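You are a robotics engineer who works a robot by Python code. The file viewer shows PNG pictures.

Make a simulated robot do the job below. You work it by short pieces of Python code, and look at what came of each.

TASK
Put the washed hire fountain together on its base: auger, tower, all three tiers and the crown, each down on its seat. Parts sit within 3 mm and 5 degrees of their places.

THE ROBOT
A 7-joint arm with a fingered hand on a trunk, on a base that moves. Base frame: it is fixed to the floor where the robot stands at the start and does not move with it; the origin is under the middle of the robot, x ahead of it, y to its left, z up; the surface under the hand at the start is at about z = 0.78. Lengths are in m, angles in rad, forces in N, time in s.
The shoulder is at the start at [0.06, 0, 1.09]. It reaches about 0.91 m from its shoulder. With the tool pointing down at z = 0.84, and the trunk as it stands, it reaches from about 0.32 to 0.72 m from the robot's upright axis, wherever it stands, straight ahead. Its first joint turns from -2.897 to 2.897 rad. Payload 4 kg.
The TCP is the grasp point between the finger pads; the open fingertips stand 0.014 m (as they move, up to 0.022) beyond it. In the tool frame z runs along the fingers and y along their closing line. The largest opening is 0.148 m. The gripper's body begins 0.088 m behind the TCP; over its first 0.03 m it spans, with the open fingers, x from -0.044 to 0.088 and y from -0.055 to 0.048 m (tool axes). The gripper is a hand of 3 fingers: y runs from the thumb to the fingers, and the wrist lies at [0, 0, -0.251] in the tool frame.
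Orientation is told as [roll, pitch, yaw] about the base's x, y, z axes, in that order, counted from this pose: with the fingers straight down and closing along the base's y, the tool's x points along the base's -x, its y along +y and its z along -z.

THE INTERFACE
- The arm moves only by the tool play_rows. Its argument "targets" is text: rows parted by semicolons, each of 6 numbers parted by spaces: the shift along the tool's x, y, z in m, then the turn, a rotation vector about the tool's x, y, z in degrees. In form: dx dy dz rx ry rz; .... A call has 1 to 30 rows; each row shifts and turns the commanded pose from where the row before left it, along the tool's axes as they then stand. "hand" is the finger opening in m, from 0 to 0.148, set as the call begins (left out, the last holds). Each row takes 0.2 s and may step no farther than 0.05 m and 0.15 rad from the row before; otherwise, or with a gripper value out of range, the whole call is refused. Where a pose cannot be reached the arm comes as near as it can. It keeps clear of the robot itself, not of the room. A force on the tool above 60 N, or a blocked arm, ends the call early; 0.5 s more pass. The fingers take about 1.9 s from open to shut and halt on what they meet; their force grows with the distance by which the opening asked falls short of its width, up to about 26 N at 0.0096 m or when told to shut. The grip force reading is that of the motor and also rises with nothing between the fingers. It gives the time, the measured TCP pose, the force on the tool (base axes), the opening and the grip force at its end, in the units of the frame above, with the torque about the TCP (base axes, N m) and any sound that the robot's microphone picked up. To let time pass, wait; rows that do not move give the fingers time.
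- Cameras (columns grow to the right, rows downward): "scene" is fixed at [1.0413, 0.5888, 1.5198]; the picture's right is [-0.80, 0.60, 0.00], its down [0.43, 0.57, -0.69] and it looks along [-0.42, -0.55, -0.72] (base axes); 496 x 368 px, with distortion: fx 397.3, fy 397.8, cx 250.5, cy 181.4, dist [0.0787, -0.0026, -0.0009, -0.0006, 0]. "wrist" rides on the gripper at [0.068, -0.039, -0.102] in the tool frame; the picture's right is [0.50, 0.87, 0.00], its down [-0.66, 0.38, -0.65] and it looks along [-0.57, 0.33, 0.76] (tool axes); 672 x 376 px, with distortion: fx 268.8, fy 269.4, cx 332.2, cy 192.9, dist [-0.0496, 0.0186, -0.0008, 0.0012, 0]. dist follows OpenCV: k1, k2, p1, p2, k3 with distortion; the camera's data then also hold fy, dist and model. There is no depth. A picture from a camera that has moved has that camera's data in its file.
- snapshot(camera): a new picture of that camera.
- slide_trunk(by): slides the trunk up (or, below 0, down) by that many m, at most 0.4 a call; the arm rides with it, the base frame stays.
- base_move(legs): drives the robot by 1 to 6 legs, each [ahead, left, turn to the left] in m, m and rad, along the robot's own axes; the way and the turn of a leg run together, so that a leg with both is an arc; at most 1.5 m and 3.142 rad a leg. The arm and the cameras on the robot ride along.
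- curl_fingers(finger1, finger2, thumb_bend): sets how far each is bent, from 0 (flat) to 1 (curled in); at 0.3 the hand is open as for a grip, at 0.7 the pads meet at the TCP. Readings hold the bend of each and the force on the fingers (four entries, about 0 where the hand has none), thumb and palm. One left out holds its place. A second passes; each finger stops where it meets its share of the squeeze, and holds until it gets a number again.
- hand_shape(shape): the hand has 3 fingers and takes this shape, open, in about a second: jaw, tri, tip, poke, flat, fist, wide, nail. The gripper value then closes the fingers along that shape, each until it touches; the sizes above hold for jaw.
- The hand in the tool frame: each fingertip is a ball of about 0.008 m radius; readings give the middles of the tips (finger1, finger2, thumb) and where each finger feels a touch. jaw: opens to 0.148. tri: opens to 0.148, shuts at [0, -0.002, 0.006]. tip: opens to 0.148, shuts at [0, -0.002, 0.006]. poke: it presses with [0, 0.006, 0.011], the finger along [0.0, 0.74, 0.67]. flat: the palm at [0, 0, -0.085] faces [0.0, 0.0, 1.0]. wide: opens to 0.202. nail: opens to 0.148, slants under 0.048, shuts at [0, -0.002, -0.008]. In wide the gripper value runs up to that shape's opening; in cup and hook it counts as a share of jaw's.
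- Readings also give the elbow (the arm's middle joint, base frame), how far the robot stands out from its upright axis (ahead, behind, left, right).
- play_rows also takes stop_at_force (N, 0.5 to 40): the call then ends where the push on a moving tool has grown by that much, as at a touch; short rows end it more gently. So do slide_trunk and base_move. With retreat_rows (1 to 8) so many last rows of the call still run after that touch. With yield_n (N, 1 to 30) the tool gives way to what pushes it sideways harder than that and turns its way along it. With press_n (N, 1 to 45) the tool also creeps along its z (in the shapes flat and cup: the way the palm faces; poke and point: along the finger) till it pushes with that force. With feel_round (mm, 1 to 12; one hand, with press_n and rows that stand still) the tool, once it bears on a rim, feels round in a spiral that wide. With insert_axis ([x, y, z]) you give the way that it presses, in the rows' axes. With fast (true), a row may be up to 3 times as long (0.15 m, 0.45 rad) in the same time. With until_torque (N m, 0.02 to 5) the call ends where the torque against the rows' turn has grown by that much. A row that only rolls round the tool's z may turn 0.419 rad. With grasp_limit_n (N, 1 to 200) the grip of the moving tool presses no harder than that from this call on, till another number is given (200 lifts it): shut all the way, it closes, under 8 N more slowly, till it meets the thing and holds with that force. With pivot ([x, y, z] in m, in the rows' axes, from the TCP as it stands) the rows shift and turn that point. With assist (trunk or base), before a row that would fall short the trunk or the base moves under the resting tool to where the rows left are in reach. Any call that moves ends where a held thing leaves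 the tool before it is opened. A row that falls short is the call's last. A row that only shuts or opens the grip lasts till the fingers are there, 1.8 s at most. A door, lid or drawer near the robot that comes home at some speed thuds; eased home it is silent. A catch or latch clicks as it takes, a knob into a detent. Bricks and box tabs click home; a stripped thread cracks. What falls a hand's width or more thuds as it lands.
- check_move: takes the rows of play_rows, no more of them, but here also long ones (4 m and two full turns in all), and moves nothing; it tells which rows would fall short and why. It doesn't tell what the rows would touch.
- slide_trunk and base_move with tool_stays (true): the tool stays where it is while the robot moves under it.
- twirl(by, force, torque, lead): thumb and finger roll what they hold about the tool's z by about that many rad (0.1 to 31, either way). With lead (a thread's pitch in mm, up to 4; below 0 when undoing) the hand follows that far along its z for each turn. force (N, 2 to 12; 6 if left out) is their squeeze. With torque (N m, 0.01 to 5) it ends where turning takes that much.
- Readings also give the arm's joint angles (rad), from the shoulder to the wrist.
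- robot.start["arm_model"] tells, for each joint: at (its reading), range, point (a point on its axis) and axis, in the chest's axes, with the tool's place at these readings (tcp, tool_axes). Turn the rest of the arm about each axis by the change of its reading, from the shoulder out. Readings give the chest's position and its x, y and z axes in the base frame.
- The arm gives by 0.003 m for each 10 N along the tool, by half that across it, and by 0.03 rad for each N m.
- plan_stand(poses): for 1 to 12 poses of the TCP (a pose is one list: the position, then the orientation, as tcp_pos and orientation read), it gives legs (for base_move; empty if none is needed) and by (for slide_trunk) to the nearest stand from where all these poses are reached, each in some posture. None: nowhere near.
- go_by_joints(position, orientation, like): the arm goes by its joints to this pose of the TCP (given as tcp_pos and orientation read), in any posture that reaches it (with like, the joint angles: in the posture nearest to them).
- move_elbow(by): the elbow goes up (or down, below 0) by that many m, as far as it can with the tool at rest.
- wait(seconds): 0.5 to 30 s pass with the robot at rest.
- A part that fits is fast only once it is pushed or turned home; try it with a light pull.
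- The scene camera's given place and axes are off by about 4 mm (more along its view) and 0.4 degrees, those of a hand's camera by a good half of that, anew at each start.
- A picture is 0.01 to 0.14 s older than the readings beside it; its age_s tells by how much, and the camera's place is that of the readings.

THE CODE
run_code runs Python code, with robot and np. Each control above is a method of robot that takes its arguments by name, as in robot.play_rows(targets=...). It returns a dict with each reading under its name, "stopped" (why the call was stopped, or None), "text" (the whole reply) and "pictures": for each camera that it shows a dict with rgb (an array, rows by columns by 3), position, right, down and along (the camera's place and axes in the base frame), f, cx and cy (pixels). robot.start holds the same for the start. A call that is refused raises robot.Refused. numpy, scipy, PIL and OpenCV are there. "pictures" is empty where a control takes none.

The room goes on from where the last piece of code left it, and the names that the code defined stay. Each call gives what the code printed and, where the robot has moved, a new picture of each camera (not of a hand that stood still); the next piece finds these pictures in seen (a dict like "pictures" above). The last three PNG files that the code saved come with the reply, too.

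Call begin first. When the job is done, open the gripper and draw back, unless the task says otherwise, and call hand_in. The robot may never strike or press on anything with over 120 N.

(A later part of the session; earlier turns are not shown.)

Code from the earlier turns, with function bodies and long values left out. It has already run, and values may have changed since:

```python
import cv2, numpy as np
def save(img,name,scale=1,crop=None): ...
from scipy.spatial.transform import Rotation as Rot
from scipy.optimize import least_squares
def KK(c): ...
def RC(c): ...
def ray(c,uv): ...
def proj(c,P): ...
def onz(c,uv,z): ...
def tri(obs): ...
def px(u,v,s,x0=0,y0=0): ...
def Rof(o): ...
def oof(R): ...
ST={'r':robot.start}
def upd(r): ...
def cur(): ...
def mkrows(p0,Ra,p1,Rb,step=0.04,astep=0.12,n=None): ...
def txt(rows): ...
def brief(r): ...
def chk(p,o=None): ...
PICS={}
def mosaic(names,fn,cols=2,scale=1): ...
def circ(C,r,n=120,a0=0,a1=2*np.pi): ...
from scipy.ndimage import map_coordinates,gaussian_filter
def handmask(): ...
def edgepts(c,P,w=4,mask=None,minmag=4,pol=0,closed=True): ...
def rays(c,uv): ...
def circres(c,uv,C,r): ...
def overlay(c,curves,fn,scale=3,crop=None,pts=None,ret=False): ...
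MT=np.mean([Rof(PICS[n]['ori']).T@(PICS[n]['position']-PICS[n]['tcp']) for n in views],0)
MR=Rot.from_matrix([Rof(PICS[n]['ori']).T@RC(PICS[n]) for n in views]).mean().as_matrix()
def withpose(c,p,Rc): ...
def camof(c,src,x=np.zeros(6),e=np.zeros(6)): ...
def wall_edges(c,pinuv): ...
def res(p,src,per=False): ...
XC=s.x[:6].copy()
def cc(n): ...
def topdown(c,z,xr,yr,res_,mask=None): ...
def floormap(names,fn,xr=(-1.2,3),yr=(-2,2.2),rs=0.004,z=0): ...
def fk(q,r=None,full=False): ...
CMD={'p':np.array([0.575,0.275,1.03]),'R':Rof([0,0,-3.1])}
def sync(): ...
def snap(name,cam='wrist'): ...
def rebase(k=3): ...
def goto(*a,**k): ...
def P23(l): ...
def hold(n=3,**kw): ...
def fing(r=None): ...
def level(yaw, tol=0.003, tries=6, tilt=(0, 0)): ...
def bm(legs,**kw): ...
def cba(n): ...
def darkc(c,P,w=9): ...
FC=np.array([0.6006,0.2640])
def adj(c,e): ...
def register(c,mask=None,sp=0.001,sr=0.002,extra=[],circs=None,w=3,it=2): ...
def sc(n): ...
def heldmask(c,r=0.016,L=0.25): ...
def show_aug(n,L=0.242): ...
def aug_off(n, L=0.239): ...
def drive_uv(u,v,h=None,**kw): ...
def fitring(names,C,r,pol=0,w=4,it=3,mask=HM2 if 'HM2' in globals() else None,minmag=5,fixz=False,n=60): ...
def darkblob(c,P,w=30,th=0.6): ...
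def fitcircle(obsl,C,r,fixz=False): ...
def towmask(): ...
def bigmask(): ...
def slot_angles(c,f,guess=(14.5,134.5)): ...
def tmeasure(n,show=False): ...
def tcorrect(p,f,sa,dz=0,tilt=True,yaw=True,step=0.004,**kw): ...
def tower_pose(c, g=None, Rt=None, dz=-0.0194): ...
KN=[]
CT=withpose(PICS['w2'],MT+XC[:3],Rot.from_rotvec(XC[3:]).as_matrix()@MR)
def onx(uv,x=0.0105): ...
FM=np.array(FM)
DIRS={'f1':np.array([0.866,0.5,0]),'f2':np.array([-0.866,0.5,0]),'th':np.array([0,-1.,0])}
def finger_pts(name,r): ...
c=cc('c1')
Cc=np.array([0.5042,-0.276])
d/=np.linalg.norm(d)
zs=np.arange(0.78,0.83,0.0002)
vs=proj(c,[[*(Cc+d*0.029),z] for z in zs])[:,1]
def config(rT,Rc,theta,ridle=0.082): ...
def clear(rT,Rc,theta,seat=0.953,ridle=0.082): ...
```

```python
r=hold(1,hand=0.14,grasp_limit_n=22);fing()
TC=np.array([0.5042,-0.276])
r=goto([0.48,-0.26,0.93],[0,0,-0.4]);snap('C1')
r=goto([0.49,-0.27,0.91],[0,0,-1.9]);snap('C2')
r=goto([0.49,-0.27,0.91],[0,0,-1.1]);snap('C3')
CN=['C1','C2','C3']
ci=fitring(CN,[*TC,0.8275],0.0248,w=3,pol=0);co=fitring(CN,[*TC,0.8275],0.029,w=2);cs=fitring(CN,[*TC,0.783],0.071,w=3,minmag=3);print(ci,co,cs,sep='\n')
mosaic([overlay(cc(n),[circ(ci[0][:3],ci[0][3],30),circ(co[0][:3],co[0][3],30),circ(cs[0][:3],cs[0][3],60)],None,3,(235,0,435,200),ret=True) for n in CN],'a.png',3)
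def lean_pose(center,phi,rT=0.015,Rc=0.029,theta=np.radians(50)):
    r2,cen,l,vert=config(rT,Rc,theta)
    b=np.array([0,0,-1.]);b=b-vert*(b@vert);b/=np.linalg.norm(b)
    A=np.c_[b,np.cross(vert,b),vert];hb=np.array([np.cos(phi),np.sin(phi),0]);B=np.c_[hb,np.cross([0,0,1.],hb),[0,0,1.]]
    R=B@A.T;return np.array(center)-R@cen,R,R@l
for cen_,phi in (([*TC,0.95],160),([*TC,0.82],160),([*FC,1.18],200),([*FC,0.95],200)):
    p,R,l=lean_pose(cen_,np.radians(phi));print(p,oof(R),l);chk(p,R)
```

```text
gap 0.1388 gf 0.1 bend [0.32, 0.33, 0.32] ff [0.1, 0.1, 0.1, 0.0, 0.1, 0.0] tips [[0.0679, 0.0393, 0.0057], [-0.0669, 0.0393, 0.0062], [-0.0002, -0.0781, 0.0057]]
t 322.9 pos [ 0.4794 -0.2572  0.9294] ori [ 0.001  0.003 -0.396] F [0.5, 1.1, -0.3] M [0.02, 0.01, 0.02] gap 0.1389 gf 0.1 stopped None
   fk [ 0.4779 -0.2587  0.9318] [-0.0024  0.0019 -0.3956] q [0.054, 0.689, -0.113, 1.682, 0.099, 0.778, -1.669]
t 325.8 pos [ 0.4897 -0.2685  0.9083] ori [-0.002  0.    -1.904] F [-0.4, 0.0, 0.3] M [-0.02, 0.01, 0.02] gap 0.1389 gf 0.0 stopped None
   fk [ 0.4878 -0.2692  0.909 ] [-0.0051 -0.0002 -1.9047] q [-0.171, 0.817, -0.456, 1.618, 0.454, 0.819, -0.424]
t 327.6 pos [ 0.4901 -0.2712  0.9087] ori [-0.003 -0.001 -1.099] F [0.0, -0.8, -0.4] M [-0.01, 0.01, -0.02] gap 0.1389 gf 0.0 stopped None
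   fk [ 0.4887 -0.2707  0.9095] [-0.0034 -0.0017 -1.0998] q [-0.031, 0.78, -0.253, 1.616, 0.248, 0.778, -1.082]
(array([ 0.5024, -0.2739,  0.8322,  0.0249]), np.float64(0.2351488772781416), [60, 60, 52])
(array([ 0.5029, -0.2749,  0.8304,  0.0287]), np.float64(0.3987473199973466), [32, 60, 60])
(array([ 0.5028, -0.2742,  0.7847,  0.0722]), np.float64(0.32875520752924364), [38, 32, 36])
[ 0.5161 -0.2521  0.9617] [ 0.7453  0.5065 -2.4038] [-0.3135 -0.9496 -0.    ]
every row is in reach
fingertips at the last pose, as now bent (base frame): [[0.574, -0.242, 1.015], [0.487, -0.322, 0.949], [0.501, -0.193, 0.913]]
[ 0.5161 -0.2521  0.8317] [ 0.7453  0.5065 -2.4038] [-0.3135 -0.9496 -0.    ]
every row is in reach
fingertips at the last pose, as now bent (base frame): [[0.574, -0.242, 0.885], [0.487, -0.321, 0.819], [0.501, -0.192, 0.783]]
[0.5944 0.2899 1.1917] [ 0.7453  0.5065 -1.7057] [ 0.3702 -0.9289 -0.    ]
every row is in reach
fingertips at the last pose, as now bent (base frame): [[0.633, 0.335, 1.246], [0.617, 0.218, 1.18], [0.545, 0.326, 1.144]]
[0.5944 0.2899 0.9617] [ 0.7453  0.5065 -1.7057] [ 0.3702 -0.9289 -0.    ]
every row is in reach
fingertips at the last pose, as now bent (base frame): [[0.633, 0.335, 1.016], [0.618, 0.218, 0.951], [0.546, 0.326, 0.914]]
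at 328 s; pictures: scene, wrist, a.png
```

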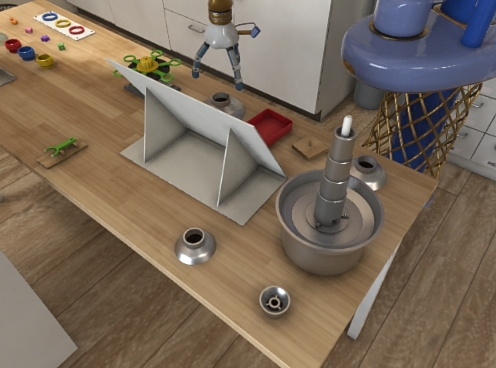

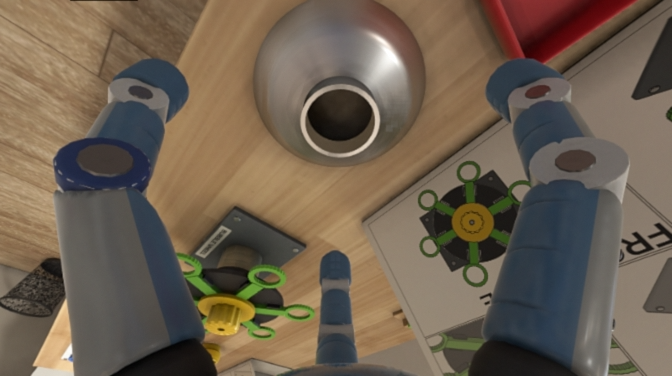

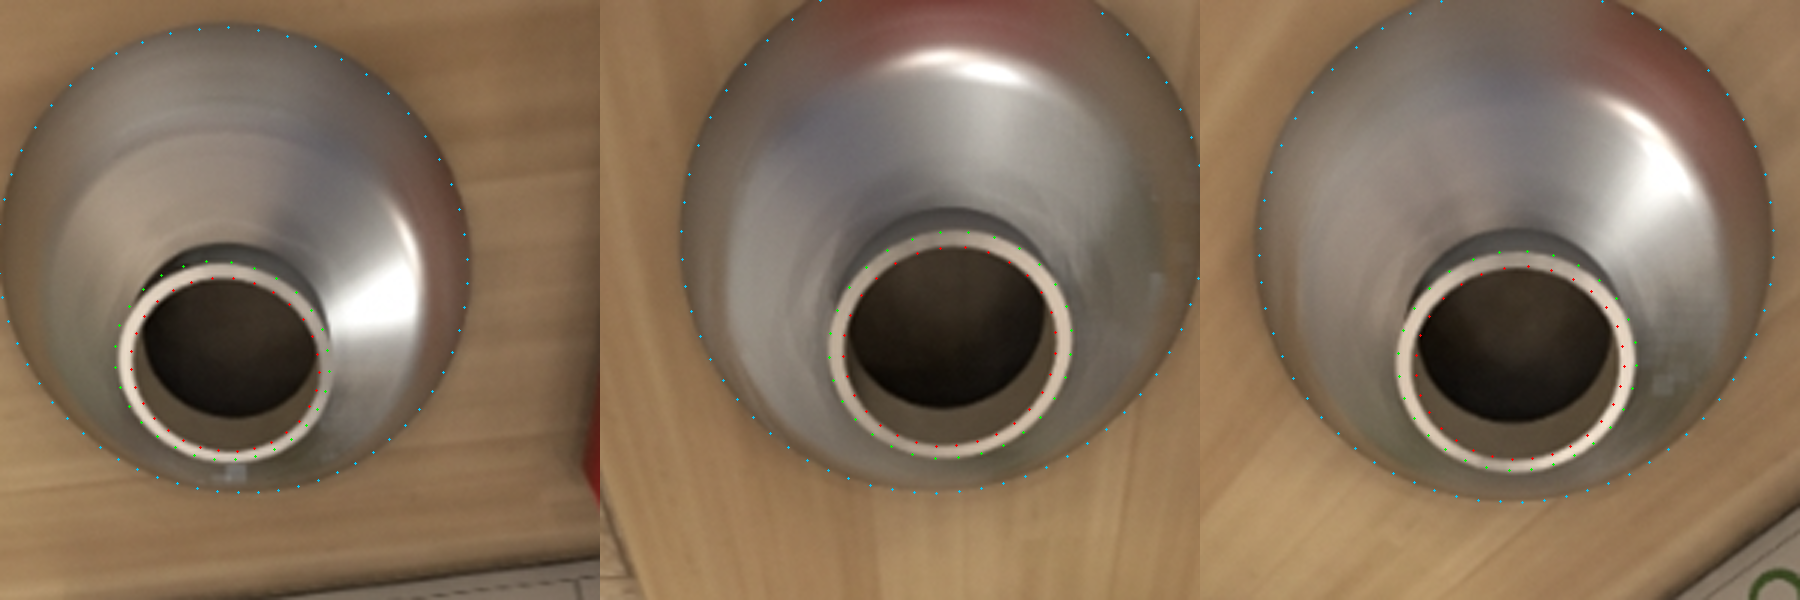

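```python
TC=np.array([0.503,-0.2745])
r=goto([0.49,-0.26,0.97],None)
def curl_to(n=6,**kw):
    idx={'finger1':0,'finger2':1,'thumb_bend':2}
    for i in range(n):
        r=upd(robot.curl_fingers(**kw))
        if all(abs(r['bend'][idx[k]]-v)<0.015 for k,v in kw.items()):break
    r=upd(robot.wait(seconds=0.6));fing();return r
curl_to(thumb_bend=0.66,finger1=0.32,finger2=0.32)
p,R,l=lean_pose([*TC,0.90],np.radians(160));r=goto(p,R,astep=0.1);snap('C4');snap('C4s','scene')
print(r['elbow'],r['trunk travel left (down, up)'])
overlay(cc('C4'),[circ([*TC,0.830],0.0249,40),circ([*TC,0.830],0.029,40),circ([*TC,0.783],0.072,60)],'a.png',2.3)
```

```text
t 328.4 pos [ 0.4894 -0.2591  0.9689] ori [-0.003 -0.001 -1.104] F [0.0, -0.3, 0.5] M [-0.01, 0.02, -0.01] gap 0.1389 gf 0.0 stopped None
   fk [ 0.49   -0.2599  0.9698] [-0.0032 -0.0035 -1.1029] q [-0.087, 0.661, -0.302, 1.62, 0.23, 0.895, -1.049]
gap 0.0719 gf 0.1 bend [0.32, 0.32, 0.67] ff [0.0, 0.0, 0.1, 0.0, 0.0, 0.0] tips [[0.0679, 0.0393, 0.0057], [-0.0677, 0.0391, 0.0059], [-0.0003, -0.016, 0.0064]]
t 334.0 pos [ 0.5148 -0.2487  0.9115] ori [ 0.74   0.509 -2.408] F [-0.3, -0.7, 0.0] M [-0.02, 0.04, 0.06] gap 0.0719 gf 0.1 stopped None
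   fk [ 0.516  -0.2488  0.9121] [ 0.7403  0.5085 -2.4066] q [1.094, 1.262, 1.138, 2.286, 0.494, -0.972, -0.661]
[0.1253, -0.3694, 1.2347] [-0.585, 0.005]
at 334 s; pictures: scene, wrist, a.png
```

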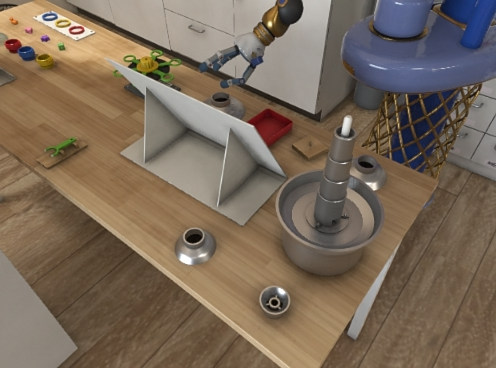

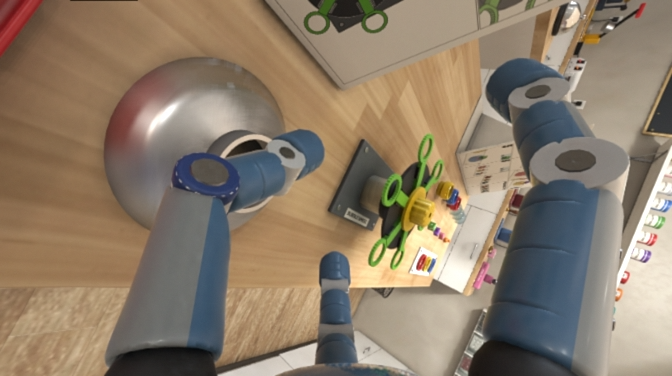

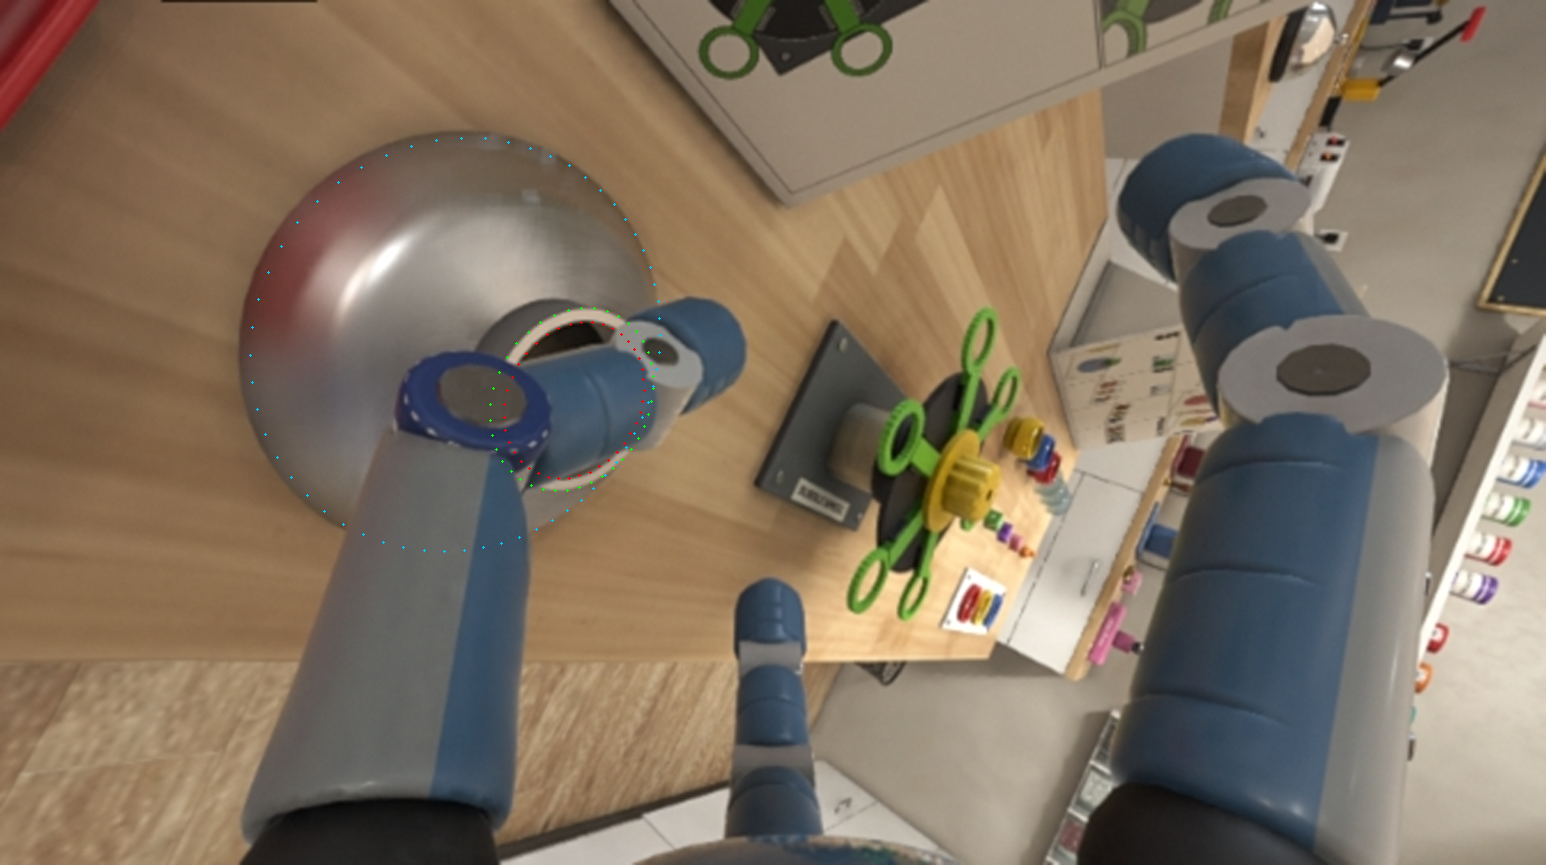

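```python
def leanmask():
    m=np.zeros((376,672),np.uint8)
    cv2.fillPoly(m,[np.array([(168,170),(185,148),(225,148),(262,140),(295,124),(322,130),(329,155),(312,180),(290,200),(236,218),(232,376),(100,376),(140,260)],np.int32)],1)
    cv2.fillPoly(m,[np.array([(314,200),(356,200),(360,376),(310,376)],np.int32)],1)
    cv2.fillPoly(m,[np.array([(480,60),(560,50),(640,160),(630,376),(470,376),(480,300)],np.int32)],1)
    return m>0
LM=leanmask()
p,R,l=lean_pose([*TC,0.85],np.radians(160));r=goto(p-0.005*l,R,step=0.015,stop_at_force=4);snap('C5')
print(fitring(['C5'],[*TC,0.83],0.0249,w=3,mask=LM),fitring(['C5'],[*TC,0.83],0.029,w=3,mask=LM),sep='\n')
print(fitring(['C5','C4','C1','C2','C3'],[*TC,0.83],0.0249,w=3,mask=LM))
overlay(cc('C5'),[circ([*TC,0.830],0.0249,40),circ([*TC,0.830],0.029,40),circ([*TC,0.783],0.072,60),circ([*TC,0.811],0.029,40)],'a.png',4,(90,20,420,320))
```

```text
t 336.5 pos [ 0.5145 -0.2447  0.8623] ori [ 0.742  0.505 -2.404] F [0.6, -0.1, 0.4] M [-0.01, 0.0, 0.02] gap 0.0719 gf 0.2 stopped None
   fk [ 0.5159 -0.2452  0.8618] [ 0.7421  0.5081 -2.4036] q [1.049, 1.395, 1.035, 2.236, 0.34, -1.014, -0.628]
(array([ 0.9188, -2.2165, -0.7674,  0.4159]), np.float64(0.06000660815121778), [26])
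(array([ 0.4756, -0.1534,  0.9314,  0.001 ]), np.float64(0.044458098261228096), [25])
(array([ 0.5025, -0.2739,  0.8316,  0.025 ]), np.float64(0.23892920281510227), [19, 5, 42, 57, 38])
at 336 s; pictures: scene, wrist, a.png
```

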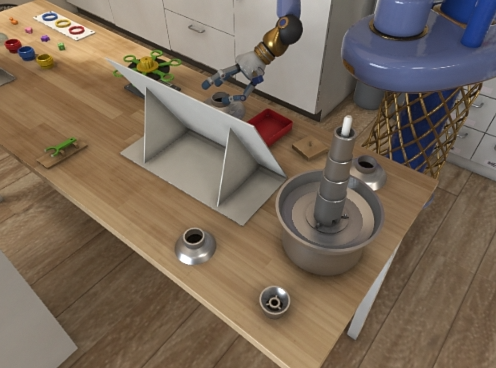

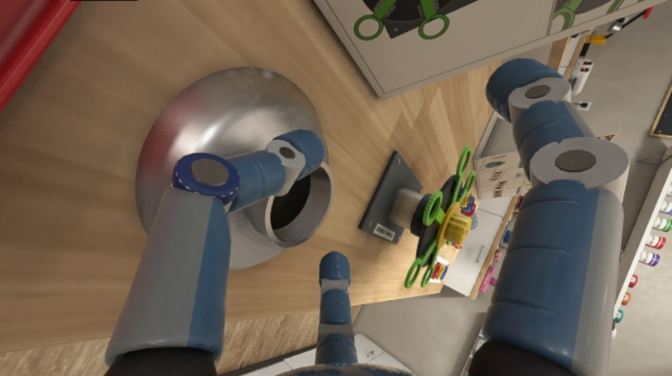

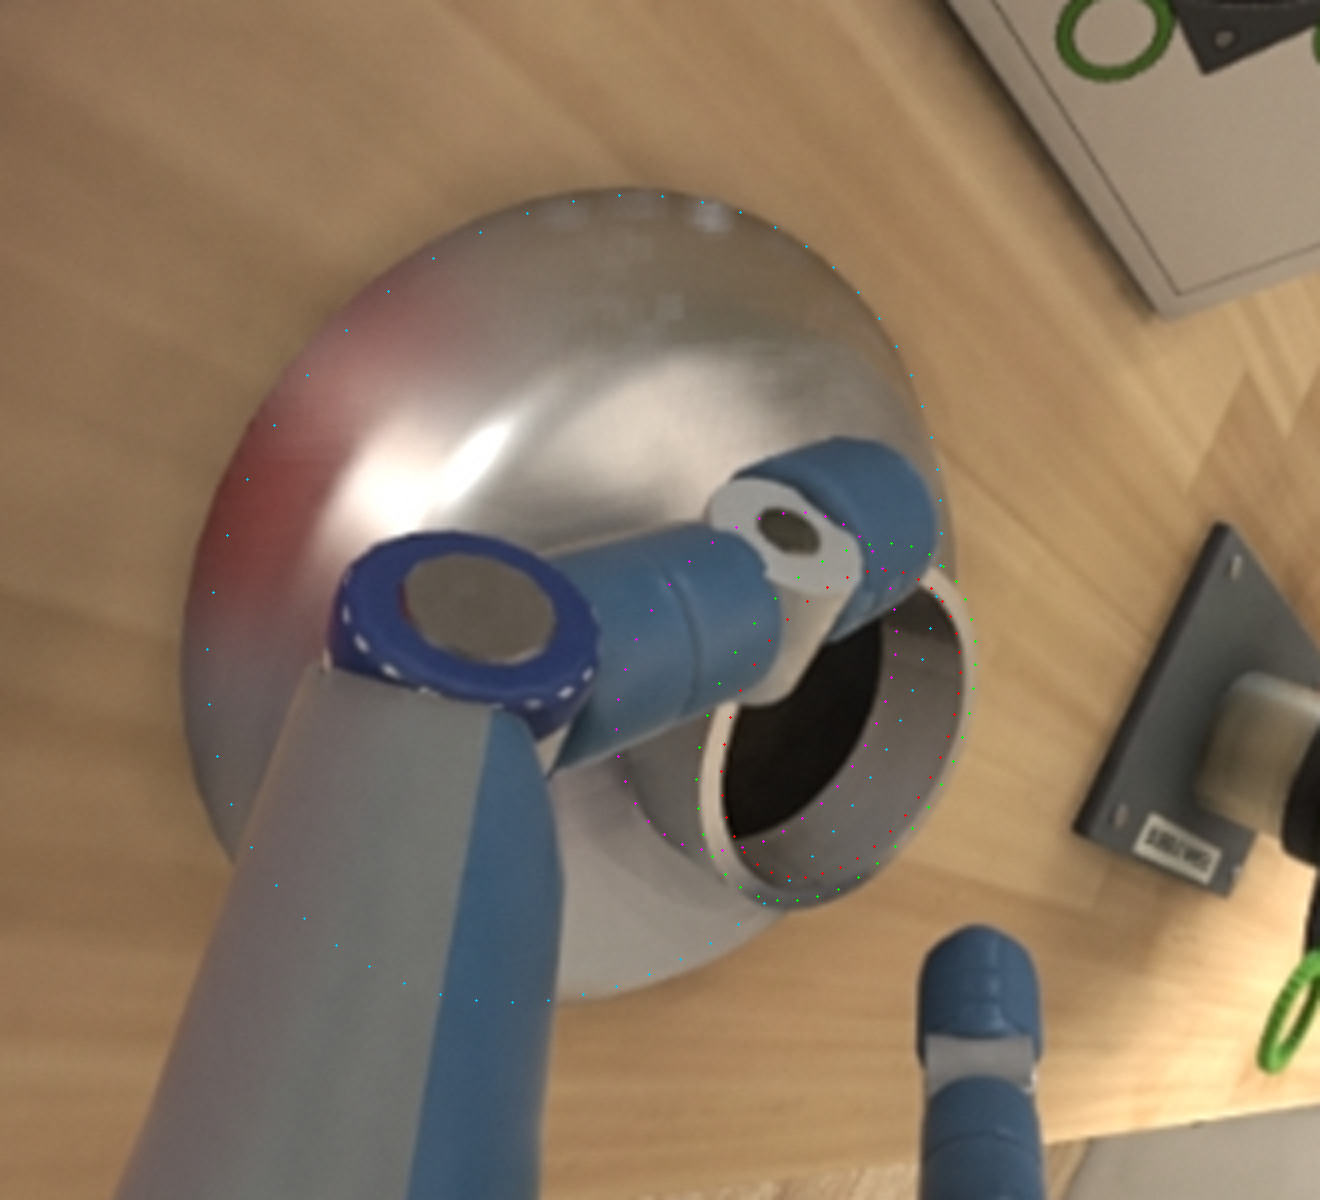

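```python
TC=np.array([0.5026,-0.2742])
p,R,l=lean_pose([*TC,0.8235],np.radians(160));r=goto(p-0.005*l,R,step=0.005,stop_at_force=3);fing()
def tipsw(r=None):
    r=r or ST['r'];return np.array(r['tcp_pos'])+np.array(r['fingertips'])@Rof(r['orientation']).T
def tiprel(C): 
    T=tipsw()[1:];d=T[:,:2]-C;print('f2,thumb: radius',np.linalg.norm(d,axis=1),'angle',np.degrees(np.arctan2(d[:,1],d[:,0])),'z',T[:,2])
tiprel(TC)
r=goto(p-0.0015*l,R,step=0.002,stop_at_force=3);fing();tiprel(TC);snap('C6')
overlay(cc('C6'),[circ([*TC,0.831],0.0249,40),circ([*TC,0.831],0.029,40),circ([*TC,0.783],0.072,60),circ([*TC,0.812],0.029,40)],'a.png',4,(130,40,420,320))
```

```text
t 338.1 pos [ 0.5156 -0.2444  0.8336] ori [ 0.742  0.507 -2.405] F [0.1, 0.3, 0.1] M [0.0, 0.04, 0.02] gap 0.0719 gf 0.0 stopped None
   fk [ 0.5153 -0.2451  0.8337] [ 0.7412  0.5061 -2.4036] q [1.038, 1.475, 0.984, 2.192, 0.26, -1.021, -0.625]
gap 0.0719 gf 0.0 bend [0.32, 0.32, 0.67] ff [0.1, 0.0, 0.0, 0.0, 0.0, 0.0] tips [[0.0679, 0.0393, 0.0057], [-0.0677, 0.0391, 0.0059], [-0.0003, -0.016, 0.0064]]
f2,thumb: radius [0.0447 0.0424] angle [-111.9876   71.6078] z [0.82   0.8199]
t 338.9 pos [ 0.5147 -0.2492  0.8337] ori [ 0.745  0.507 -2.404] F [-0.1, 1.2, 0.5] M [0.01, -0.01, -0.04] gap 0.0719 gf 0.1 stopped None
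   fk [ 0.5143 -0.2489  0.8347] [ 0.7423  0.5071 -2.4045] q [1.047, 1.47, 0.983, 2.192, 0.258, -1.012, -0.625]
gap 0.0719 gf 0.1 bend [0.32, 0.32, 0.67] ff [0.1, 0.1, 0.1, 0.1, 0.0, 0.0] tips [[0.0679, 0.0393, 0.0057], [-0.0677, 0.0391, 0.0059], [-0.0003, -0.016, 0.0064]]
f2,thumb: radius [0.0495 0.0375] angle [-110.8777   70.5447] z [0.8202 0.82  ]
at 339 s; pictures: scene, wrist, a.png
```

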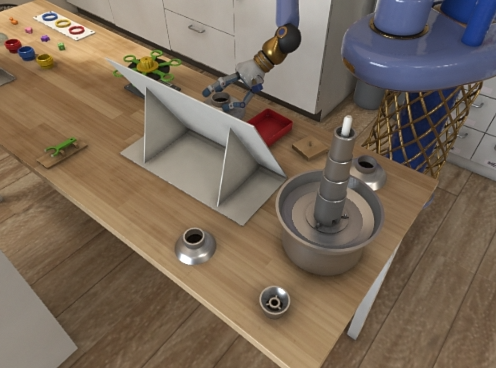

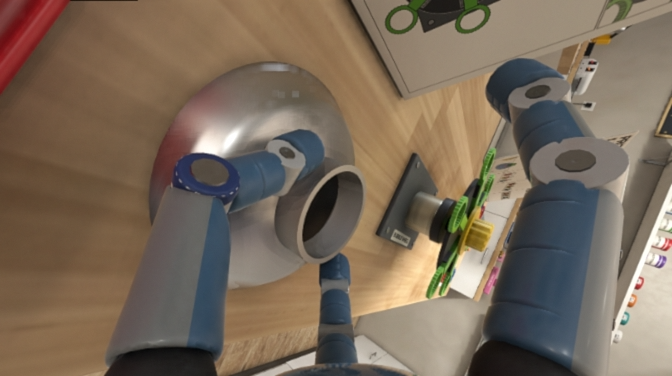

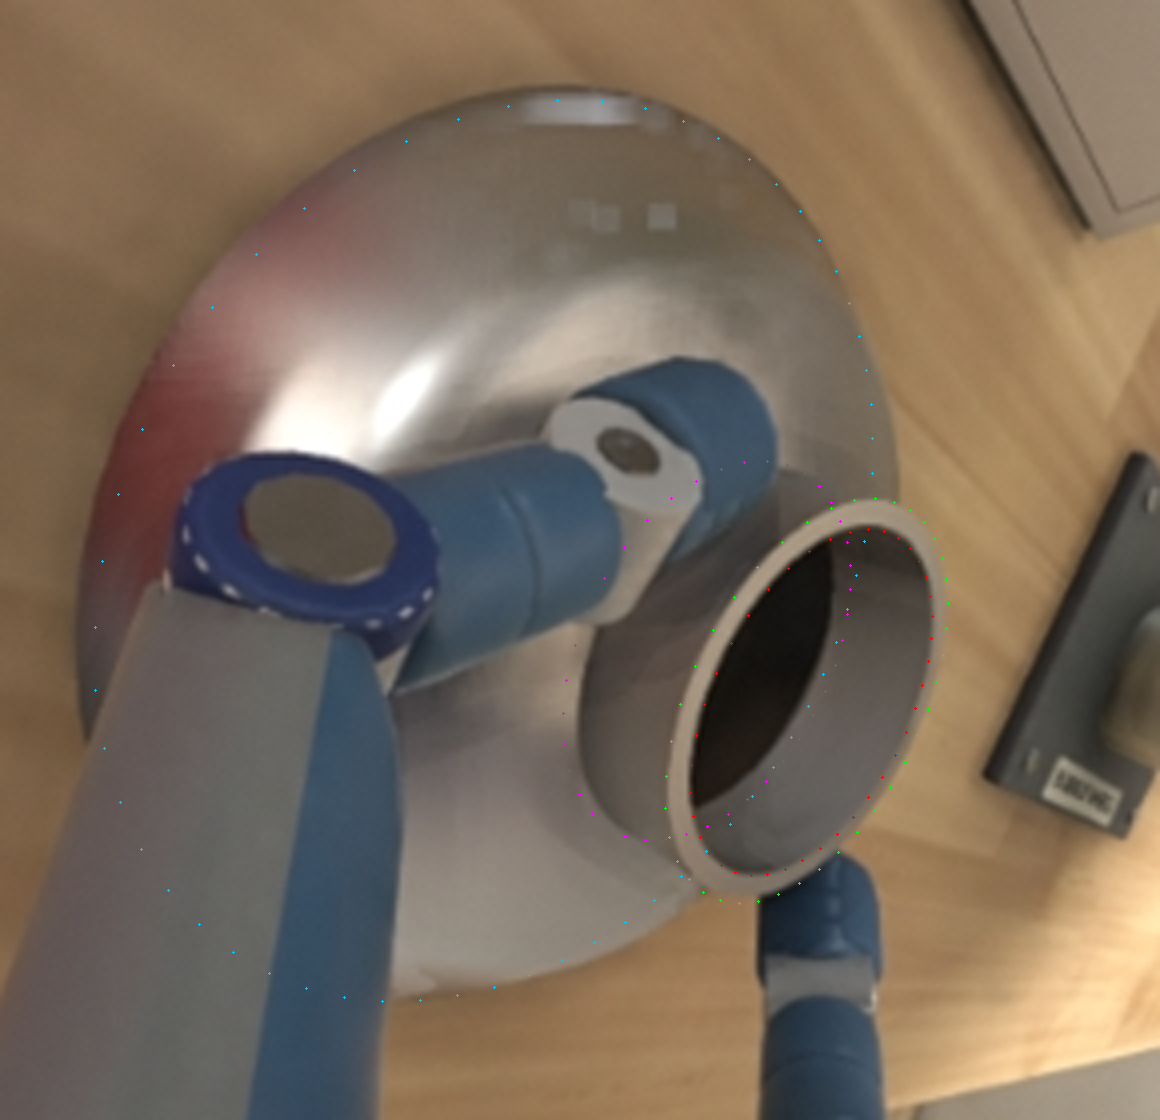

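```python
r=goto(CMD['p']+[0,0,0.0035],None);tiprel(TC)
r=upd(robot.curl_fingers(finger2=0.40));fing()
for i in range(3):
    r=upd(robot.curl_fingers(finger2=0.7));fing();print(r['force'],r['stopped'])
    if r['finger forces'][1]>4:break
r=upd(robot.wait(seconds=1));fing();tiprel(TC);print(r['mean force'],r.get('touch'));snap('C7')
overlay(cc('C7'),[circ([*TC,0.831],0.0249,40),circ([*TC,0.831],0.029,40),circ([*TC,0.783],0.072,60)],'a.png',4,(130,40,420,320))
```

```text
t 339.5 pos [ 0.5156 -0.2482  0.8381] ori [ 0.745  0.507 -2.404] F [-1.0, -0.9, -0.2] M [0.03, -0.02, 0.02] gap 0.0719 gf 0.0 stopped None
   fk [ 0.515  -0.2489  0.8391] [ 0.7429  0.5077 -2.4042] q [1.047, 1.459, 0.99, 2.197, 0.269, -1.011, -0.625]
f2,thumb: radius [0.0483 0.0388] angle [-110.3026   69.7831] z [0.8246 0.8244]
gap 0.072 gf 0.0 bend [0.32, 0.4, 0.66] ff [0.0, 0.3, 0.0, 0.1, 0.0, 0.0] tips [[0.0679, 0.0393, 0.0057], [-0.0561, 0.032, 0.0061], [-0.0003, -0.016, 0.0064]]
gap 0.0723 gf 6.5 bend [0.32, 0.43, 0.65] ff [0.0, 6.1, 0.0, 0.0, 6.3, 0.0] tips [[0.0679, 0.0393, 0.0057], [-0.0504, 0.0293, 0.0061], [-0.0006, -0.0159, 0.0049]]
[-0.1, -0.8, 0.2] None
gap 0.0718 gf 6.5 bend [0.32, 0.43, 0.65] ff [0.0, 6.7, 0.1, 0.0, 6.8, 0.0] tips [[0.0679, 0.0393, 0.0057], [-0.0498, 0.0313, 0.0064], [-0.0006, -0.0159, 0.0049]]
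f2,thumb: radius [0.0301 0.0381] angle [-104.1496   72.5836] z [0.8275 0.8245]
[-0.02, 0.05, -0.17] [None, [-0.0451, 0.0279, 0.007], [-0.0036, -0.0117, 0.0053]]
at 343 s; pictures: scene, wrist, a.png
```

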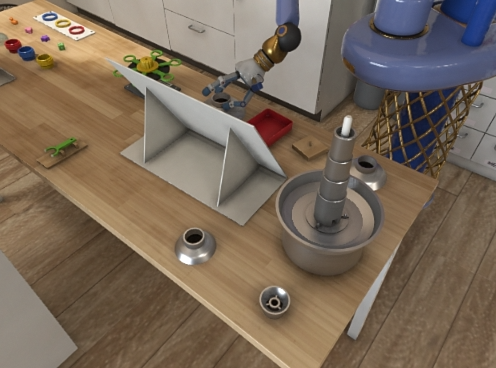

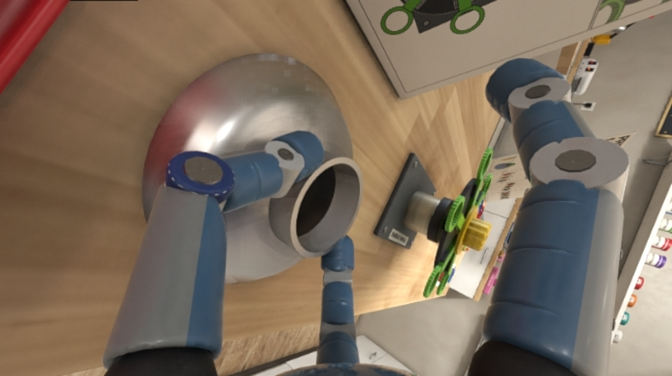

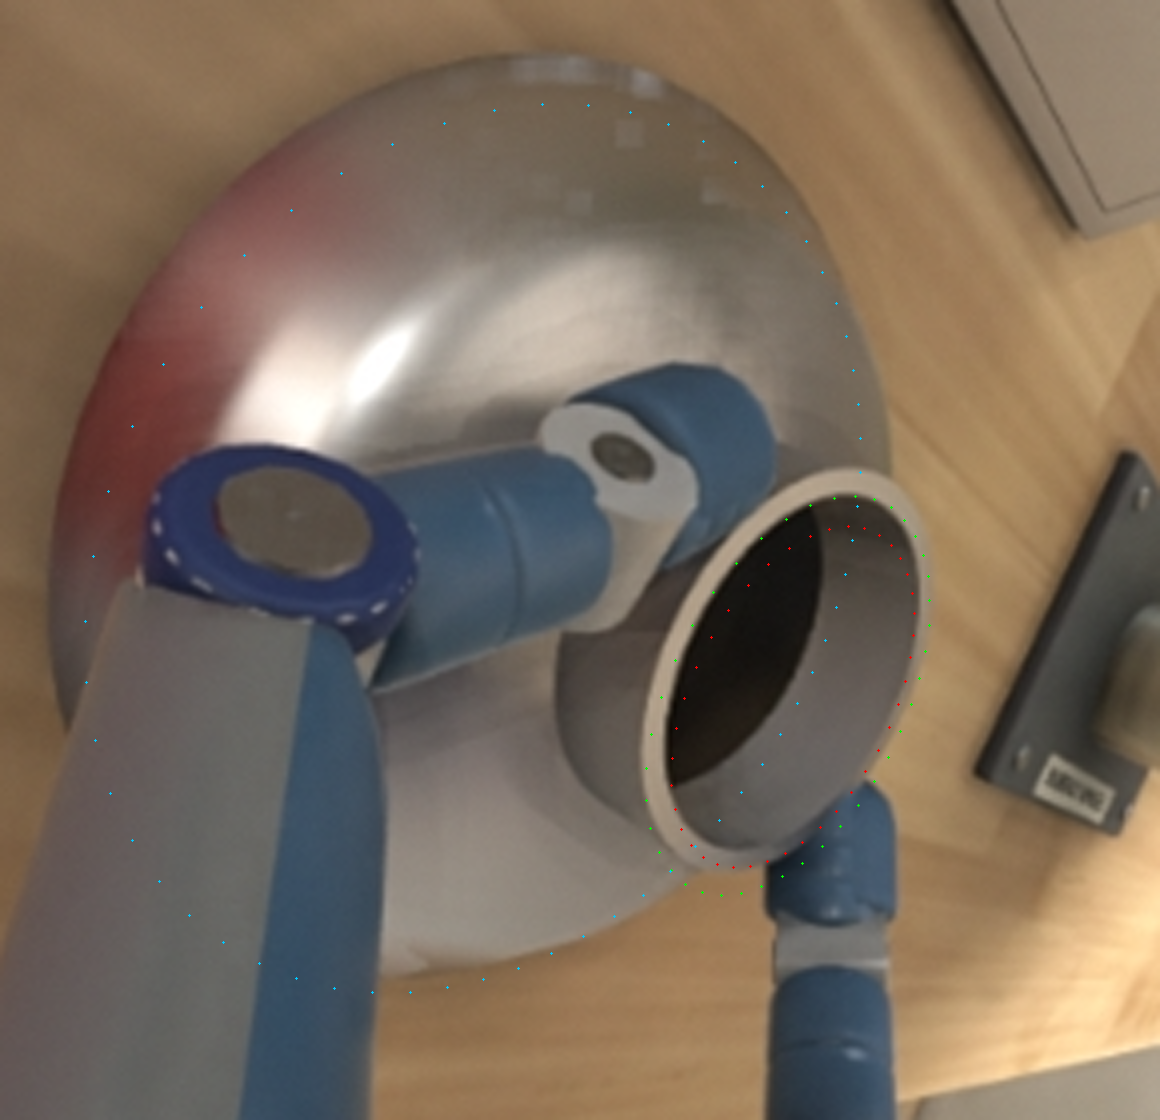

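```python
r=upd(robot.curl_fingers(finger2=0.39));fing()
r=goto(CMD['p']+[0,0,-0.0025],None,grasp_limit_n=200);fing();tiprel(TC)
for i in range(2):
    r=upd(robot.curl_fingers(finger2=0.7));fing();print(r['force'],r['stopped'])
r=upd(robot.wait(seconds=1));fing();tiprel(TC);print(r['mean force'],r.get('touch'));snap('C8')
overlay(cc('C8'),[circ([*TC,0.831],0.0249,40),circ([*TC,0.831],0.029,40),circ([*TC,0.783],0.072,60)],'a.png',4,(130,40,420,320))
```

```text
gap 0.0731 gf 0.0 bend [0.32, 0.4, 0.64] ff [0.1, 0.0, 0.1, 0.0, 0.1, 0.0] tips [[0.0679, 0.0393, 0.0057], [-0.0554, 0.034, 0.0054], [0.0, -0.0167, 0.0047]]
t 344.6 pos [ 0.5146 -0.2478  0.8364] ori [ 0.741  0.504 -2.404] F [-0.3, -0.5, -1.5] M [-0.02, 0.0, 0.0] gap 0.0721 gf 0.0 stopped None
   fk [ 0.5146 -0.2485  0.8361] [ 0.7423  0.5065 -2.4033] q [1.045, 1.464, 0.984, 2.194, 0.262, -1.011, -0.623]
gap 0.0721 gf 0.0 bend [0.32, 0.39, 0.65] ff [0.1, 0.1, 0.1, 0.1, 0.0, 0.0] tips [[0.0679, 0.0393, 0.0057], [-0.0563, 0.0317, 0.0058], [0.0004, -0.0166, 0.006]]
f2,thumb: radius [0.0347 0.0397] angle [-110.6296   71.9198] z [0.8242 0.8229]
gap 0.0713 gf 4.6 bend [0.32, 0.42, 0.67] ff [0.0, 5.0, 0.1, 0.0, 4.8, 0.0] tips [[0.0679, 0.0393, 0.0057], [-0.05, 0.0316, 0.0106], [-0.0003, -0.0141, 0.0057]]
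[-1.8, 1.1, 1.1] None
gap 0.0717 gf 3.5 bend [0.32, 0.42, 0.68] ff [0.1, 3.4, 0.0, 0.1, 3.7, 0.0] tips [[0.0679, 0.0393, 0.0057], [-0.0496, 0.0295, 0.0088], [0.0, -0.0147, 0.0068]]
[0.4, 0.0, 0.1] None
gap 0.0717 gf 3.5 bend [0.32, 0.42, 0.68] ff [0.1, 3.3, 0.0, 0.0, 3.6, 0.1] tips [[0.0679, 0.0393, 0.0057], [-0.0496, 0.0295, 0.0088], [0.0, -0.0147, 0.0068]]
f2,thumb: radius [0.0284 0.0382] angle [-102.5584   69.6252] z [0.8241 0.8233]
[-0.13, 0.11, -0.21] [None, [-0.0447, 0.027, 0.0096], [-0.0036, -0.0115, 0.009]]
at 348 s; pictures: scene, wrist, a.png
```

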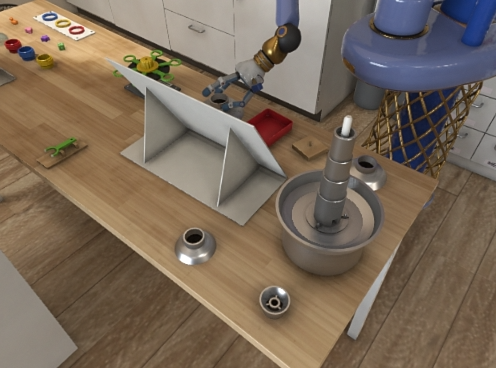

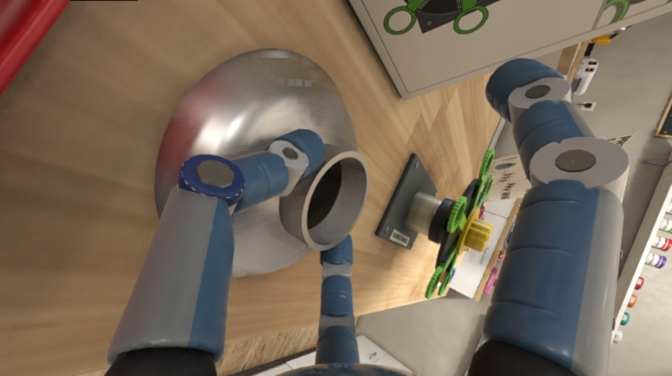

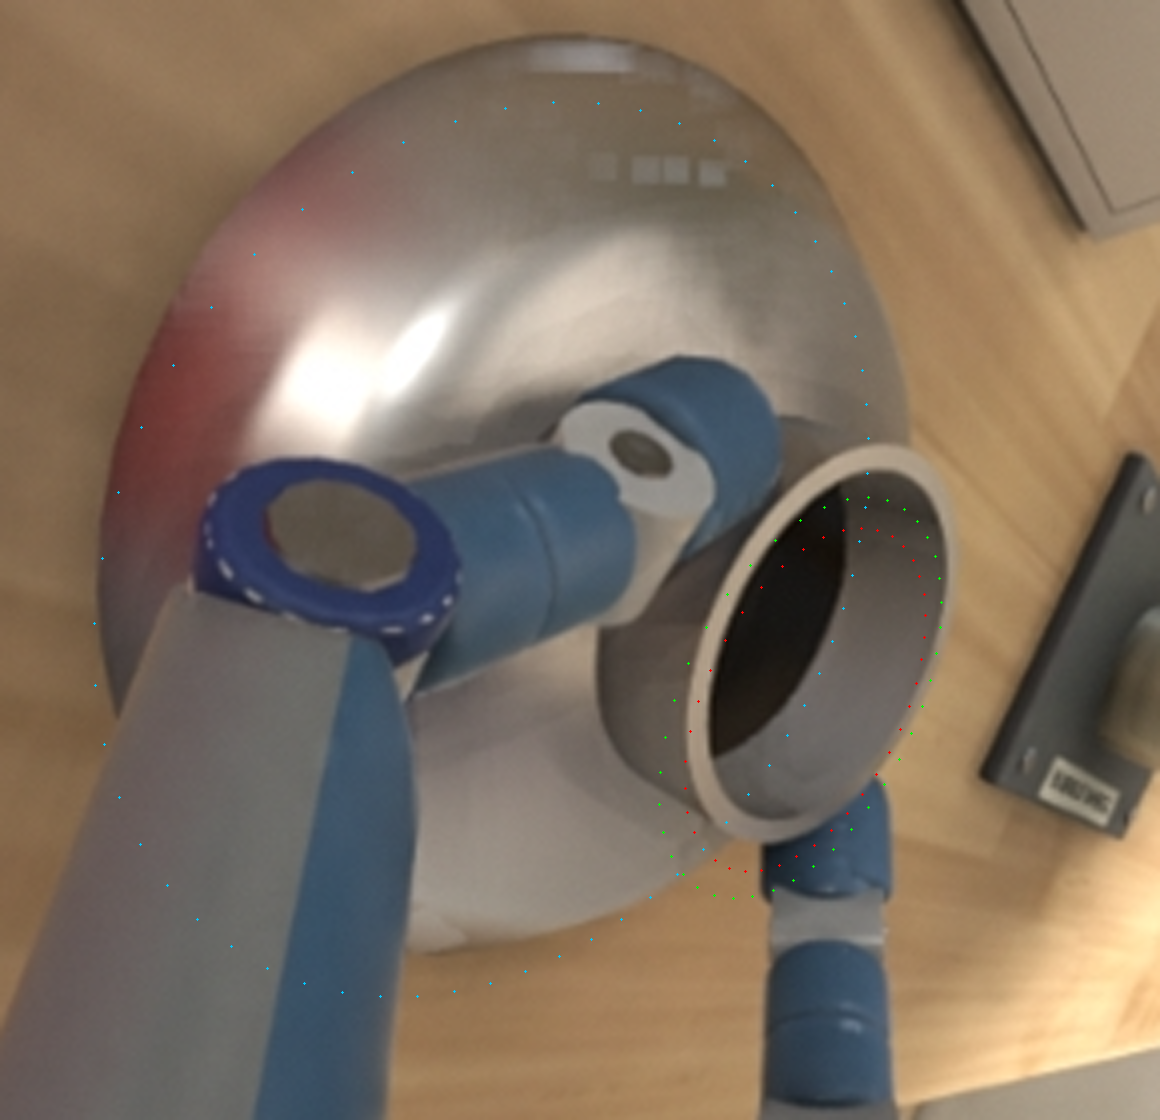

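```python
r=upd(robot.curl_fingers(finger2=0.36));r=upd(robot.curl_fingers(finger2=0.36,thumb_bend=0.665));r=upd(robot.wait(seconds=0.6));fing()
def ringfix(n,C,radii=(0.025,0.029),w=6,mask=LM,free_z=False):
    c=cc(n);p=np.array(C,float)
    g=gaussian_filter(c['rgb'].astype(float).mean(2),0.7)
    # coarse search for the bright top face of the collar
    best=None
    for dx in np.arange(-0.012,0.0121,0.001):
        for dy in np.arange(-0.012,0.0121,0.001):
            q=p+[dx,dy,0];S_=0
            for rr,wt in ((np.mean(radii),2),(radii[0]-0.002,-1),(radii[1]+0.002,-1)):
                uv=proj(c,circ(q,rr,48));S_+=wt*map_coordinates(g,uv.T[::-1],order=1).mean()
            if best is None or S_>best[0]:best=(S_,q)
    p=best[1]
    for w in(3,2,1.5):
        E=[edgepts(c,circ(p,rr,72),w=w,mask=mask,minmag=4)[0] for rr in radii]
        f=lambda q:np.concatenate([circres(c,uv,[q[0],q[1],q[2] if free_z else p[2]],rr) for uv,rr in zip(E,radii) if len(uv)])
        s_=least_squares(f,p if free_z else p[:2],x_scale=0.001,loss='soft_l1',f_scale=0.3);p[:len(s_.x)]=s_.x
    return p,np.median(abs(s_.fun)),[len(e) for e in E]
snap('C9');print(ringfix('C6',[*TC,0.831]));q=ringfix('C9',[*TC,0.831]);print(q);TC=q[0][:2]
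def pinch_offset(C,z,gapT):
    T=tipsw();l=T[1]-T[2];l[2]=0;l/=np.linalg.norm(l)
    d=np.r_[C,z]-l*gapT-T[2];d[2]=z-0.5*(T[1,2]+T[2,2]);return d
tiprel(TC);d=pinch_offset(TC,0.8225,0.035);print(d)
r=goto(CMD['p']+d,None,grasp_limit_n=26);tiprel(TC);fing()
for b in (0.39,0.42,0.44,0.46,0.49):
    r=upd(robot.curl_fingers(finger2=b));print(b,end=' ');fing()
tiprel(TC);snap('C10');print(ringfix('C10',[*TC,0.831]),ST['r'].get('touch'))
```

```text
gap 0.0721 gf 0.1 bend [0.32, 0.36, 0.66] ff [0.0, 0.0, 0.0, 0.0, 0.1, 0.1] tips [[0.0679, 0.0393, 0.0057], [-0.0606, 0.0359, 0.0067], [0.0007, -0.0156, 0.0066]]
(array([ 0.5027, -0.2741,  0.831 ]), np.float64(0.37446638708835517), [51, 32])
(array([ 0.5095, -0.2725,  0.831 ]), np.float64(0.36416752296390575), [52, 37])
f2,thumb: radius [0.045  0.0359] angle [-116.669    79.7806] z [0.8241 0.8235]
[ 0.0052 -0.0023 -0.0013]
t 351.0 pos [ 0.5203 -0.2494  0.8356] ori [ 0.744  0.507 -2.403] F [0.1, 0.1, 0.4] M [-0.02, 0.02, -0.01] gap 0.0721 gf 0.1 stopped None
   fk [ 0.5199 -0.2507  0.8348] [ 0.7415  0.5059 -2.4039] q [1.035, 1.464, 0.984, 2.173, 0.269, -0.998, -0.625]
f2,thumb: radius [0.0443 0.0358] angle [-109.1231   70.3065] z [0.8231 0.8225]
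gap 0.0721 gf 0.1 bend [0.32, 0.36, 0.66] ff [0.0, 0.0, 0.0, 0.1, 0.3, 0.0] tips [[0.0679, 0.0393, 0.0057], [-0.0606, 0.0359, 0.0067], [0.0007, -0.0156, 0.0066]]
0.39 gap 0.0721 gf 0.0 bend [0.32, 0.39, 0.65] ff [0.0, 0.0, 0.0, 0.1, 0.0, 0.0] tips [[0.0679, 0.0393, 0.0057], [-0.0575, 0.0332, 0.0057], [0.0007, -0.0156, 0.0066]]
0.42 gap 0.0717 gf 3.0 bend [0.32, 0.42, 0.67] ff [0.1, 2.9, 0.1, 0.0, 3.1, 0.0] tips [[0.0679, 0.0393, 0.0057], [-0.0519, 0.0298, 0.0066], [-0.0006, -0.0147, 0.0069]]
0.44 gap 0.0716 gf 2.4 bend [0.32, 0.42, 0.66] ff [0.0, 2.7, 0.0, 0.1, 2.8, 0.0] tips [[0.0679, 0.0393, 0.0057], [-0.0514, 0.0302, 0.0058], [-0.0004, -0.0157, 0.0066]]
0.46 gap 0.0727 gf 9.7 bend [0.32, 0.44, 0.65] ff [0.0, 9.3, 0.1, 0.0, 10.1, 0.1] tips [[0.0679, 0.0393, 0.0057], [-0.0493, 0.0281, 0.0058], [-0.0003, -0.0167, 0.0058]]
0.49 gap 0.0712 gf 9.0 bend [0.32, 0.43, 0.68] ff [0.0, 8.5, 0.1, 0.1, 9.5, 0.1] tips [[0.0679, 0.0393, 0.0057], [-0.0489, 0.0301, 0.0055], [0.0007, -0.0148, 0.0066]]
f2,thumb: radius [0.0315 0.0353] angle [-107.5748   70.2358] z [0.826  0.8231]
(array([ 0.5148, -0.2723,  0.831 ]), np.float64(0.3761312335300971), [52, 41]) [None, [-0.0454, 0.0272, 0.0078], [-0.0044, -0.0112, 0.0104]]
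at 357 s; pictures: scene, wrist
```

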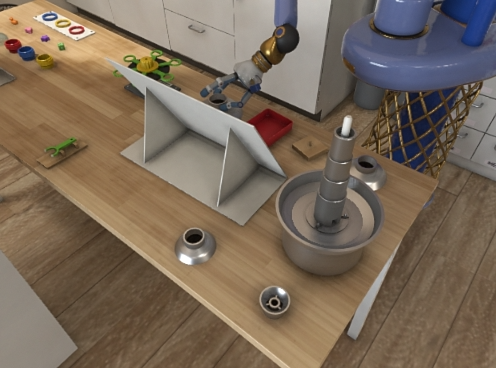

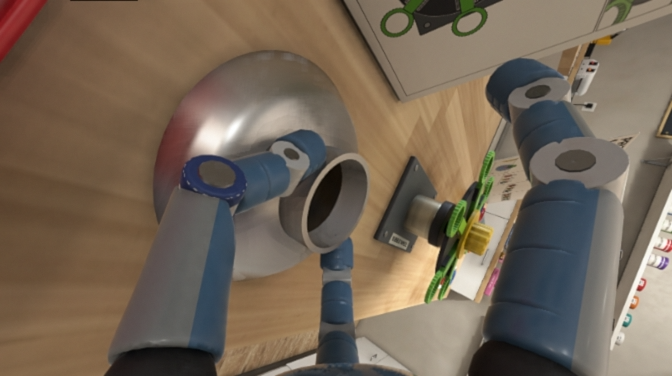

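```python
TC=np.array([0.5148,-0.2723])
for i in range(4):
    r=upd(robot.wait(seconds=2));snap('C11');q=ringfix('C11',[*TC,0.831]);print(q[0],r['mean force'],end=' ');fing()
tiprel(q[0][:2]);print(r['text'])
```

```text
[ 0.5149 -0.2725  0.831 ] [-0.09, 0.59, 0.08] gap 0.0711 gf 9.4 bend [0.32, 0.43, 0.68] ff [0.1, 8.3, 0.1, 0.1, 9.4, 0.0] tips [[0.0679, 0.0393, 0.0057], [-0.0489, 0.0301, 0.0055], [-0.0001, -0.0145, 0.0079]]
[ 0.515  -0.2725  0.831 ] [-0.04, 0.26, -0.02] gap 0.0711 gf 9.4 bend [0.32, 0.43, 0.68] ff [0.0, 8.5, 0.0, 0.0, 9.5, 0.0] tips [[0.0679, 0.0393, 0.0057], [-0.0489, 0.0301, 0.0055], [-0.0001, -0.0145, 0.0079]]
[ 0.515  -0.2725  0.831 ] [0.07, 0.19, 0.04] gap 0.0711 gf 8.2 bend [0.32, 0.43, 0.68] ff [0.0, 8.3, 0.0, 0.0, 9.3, 0.0] tips [[0.0679, 0.0393, 0.0057], [-0.0489, 0.0301, 0.0055], [-0.0001, -0.0145, 0.0079]]
[ 0.515  -0.2725  0.831 ] [-0.14, 0.25, -0.19] gap 0.0711 gf 8.8 bend [0.32, 0.43, 0.68] ff [0.1, 8.3, 0.0, 0.0, 9.2, 0.1] tips [[0.0679, 0.0393, 0.0057], [-0.0489, 0.0301, 0.0055], [-0.0001, -0.0145, 0.0079]]
f2,thumb: radius [0.0336 0.033 ] angle [-116.2979   77.4926] z [0.8259 0.8219]
clock: 364.5
tcp_pos: [0.5201, -0.2494, 0.8356]
orientation: [0.743, 0.512, -2.403]
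force: [0.9, 0.1, -0.1]
mean force: [-0.14, 0.25, -0.19]
moment: [0.08, 0.0, -0.02]
finger_gap: 0.0711
gripper_force: 8.8
shape: fingers
bend: [0.32, 0.43, 0.68]
finger forces: [0.1, 8.3, 0.0, 0.0, 9.2, 0.1]
fingertips: [[0.0679, 0.0393, 0.0057], [-0.0489, 0.0301, 0.0055], [-0.0001, -0.0145, 0.0079]]
touch: [-, [-0.0457, 0.0277, 0.0072], [-0.0045, -0.0113, 0.0089]]
joint angles: [1.037, 1.466, 0.984, 2.173, 0.267, -0.995, -0.625]
elbow: [0.1421, -0.3745, 1.1705]
trunk travel left (down, up): [-0.59, 0.0]
robot x, y, heading: [-0.0272, -0.0408, -0.278]
stands out: [0.651, 0.3, 0.325, 0.354]
chest position: [-0.0294, -0.0417, 1.155]
chest axes: [[0.9606, -0.278, -0.0001], [0.278, 0.9606, 0.0], [0.0001, 0.0, 1.0]]
at 365 s; pictures: scene, wrist
```

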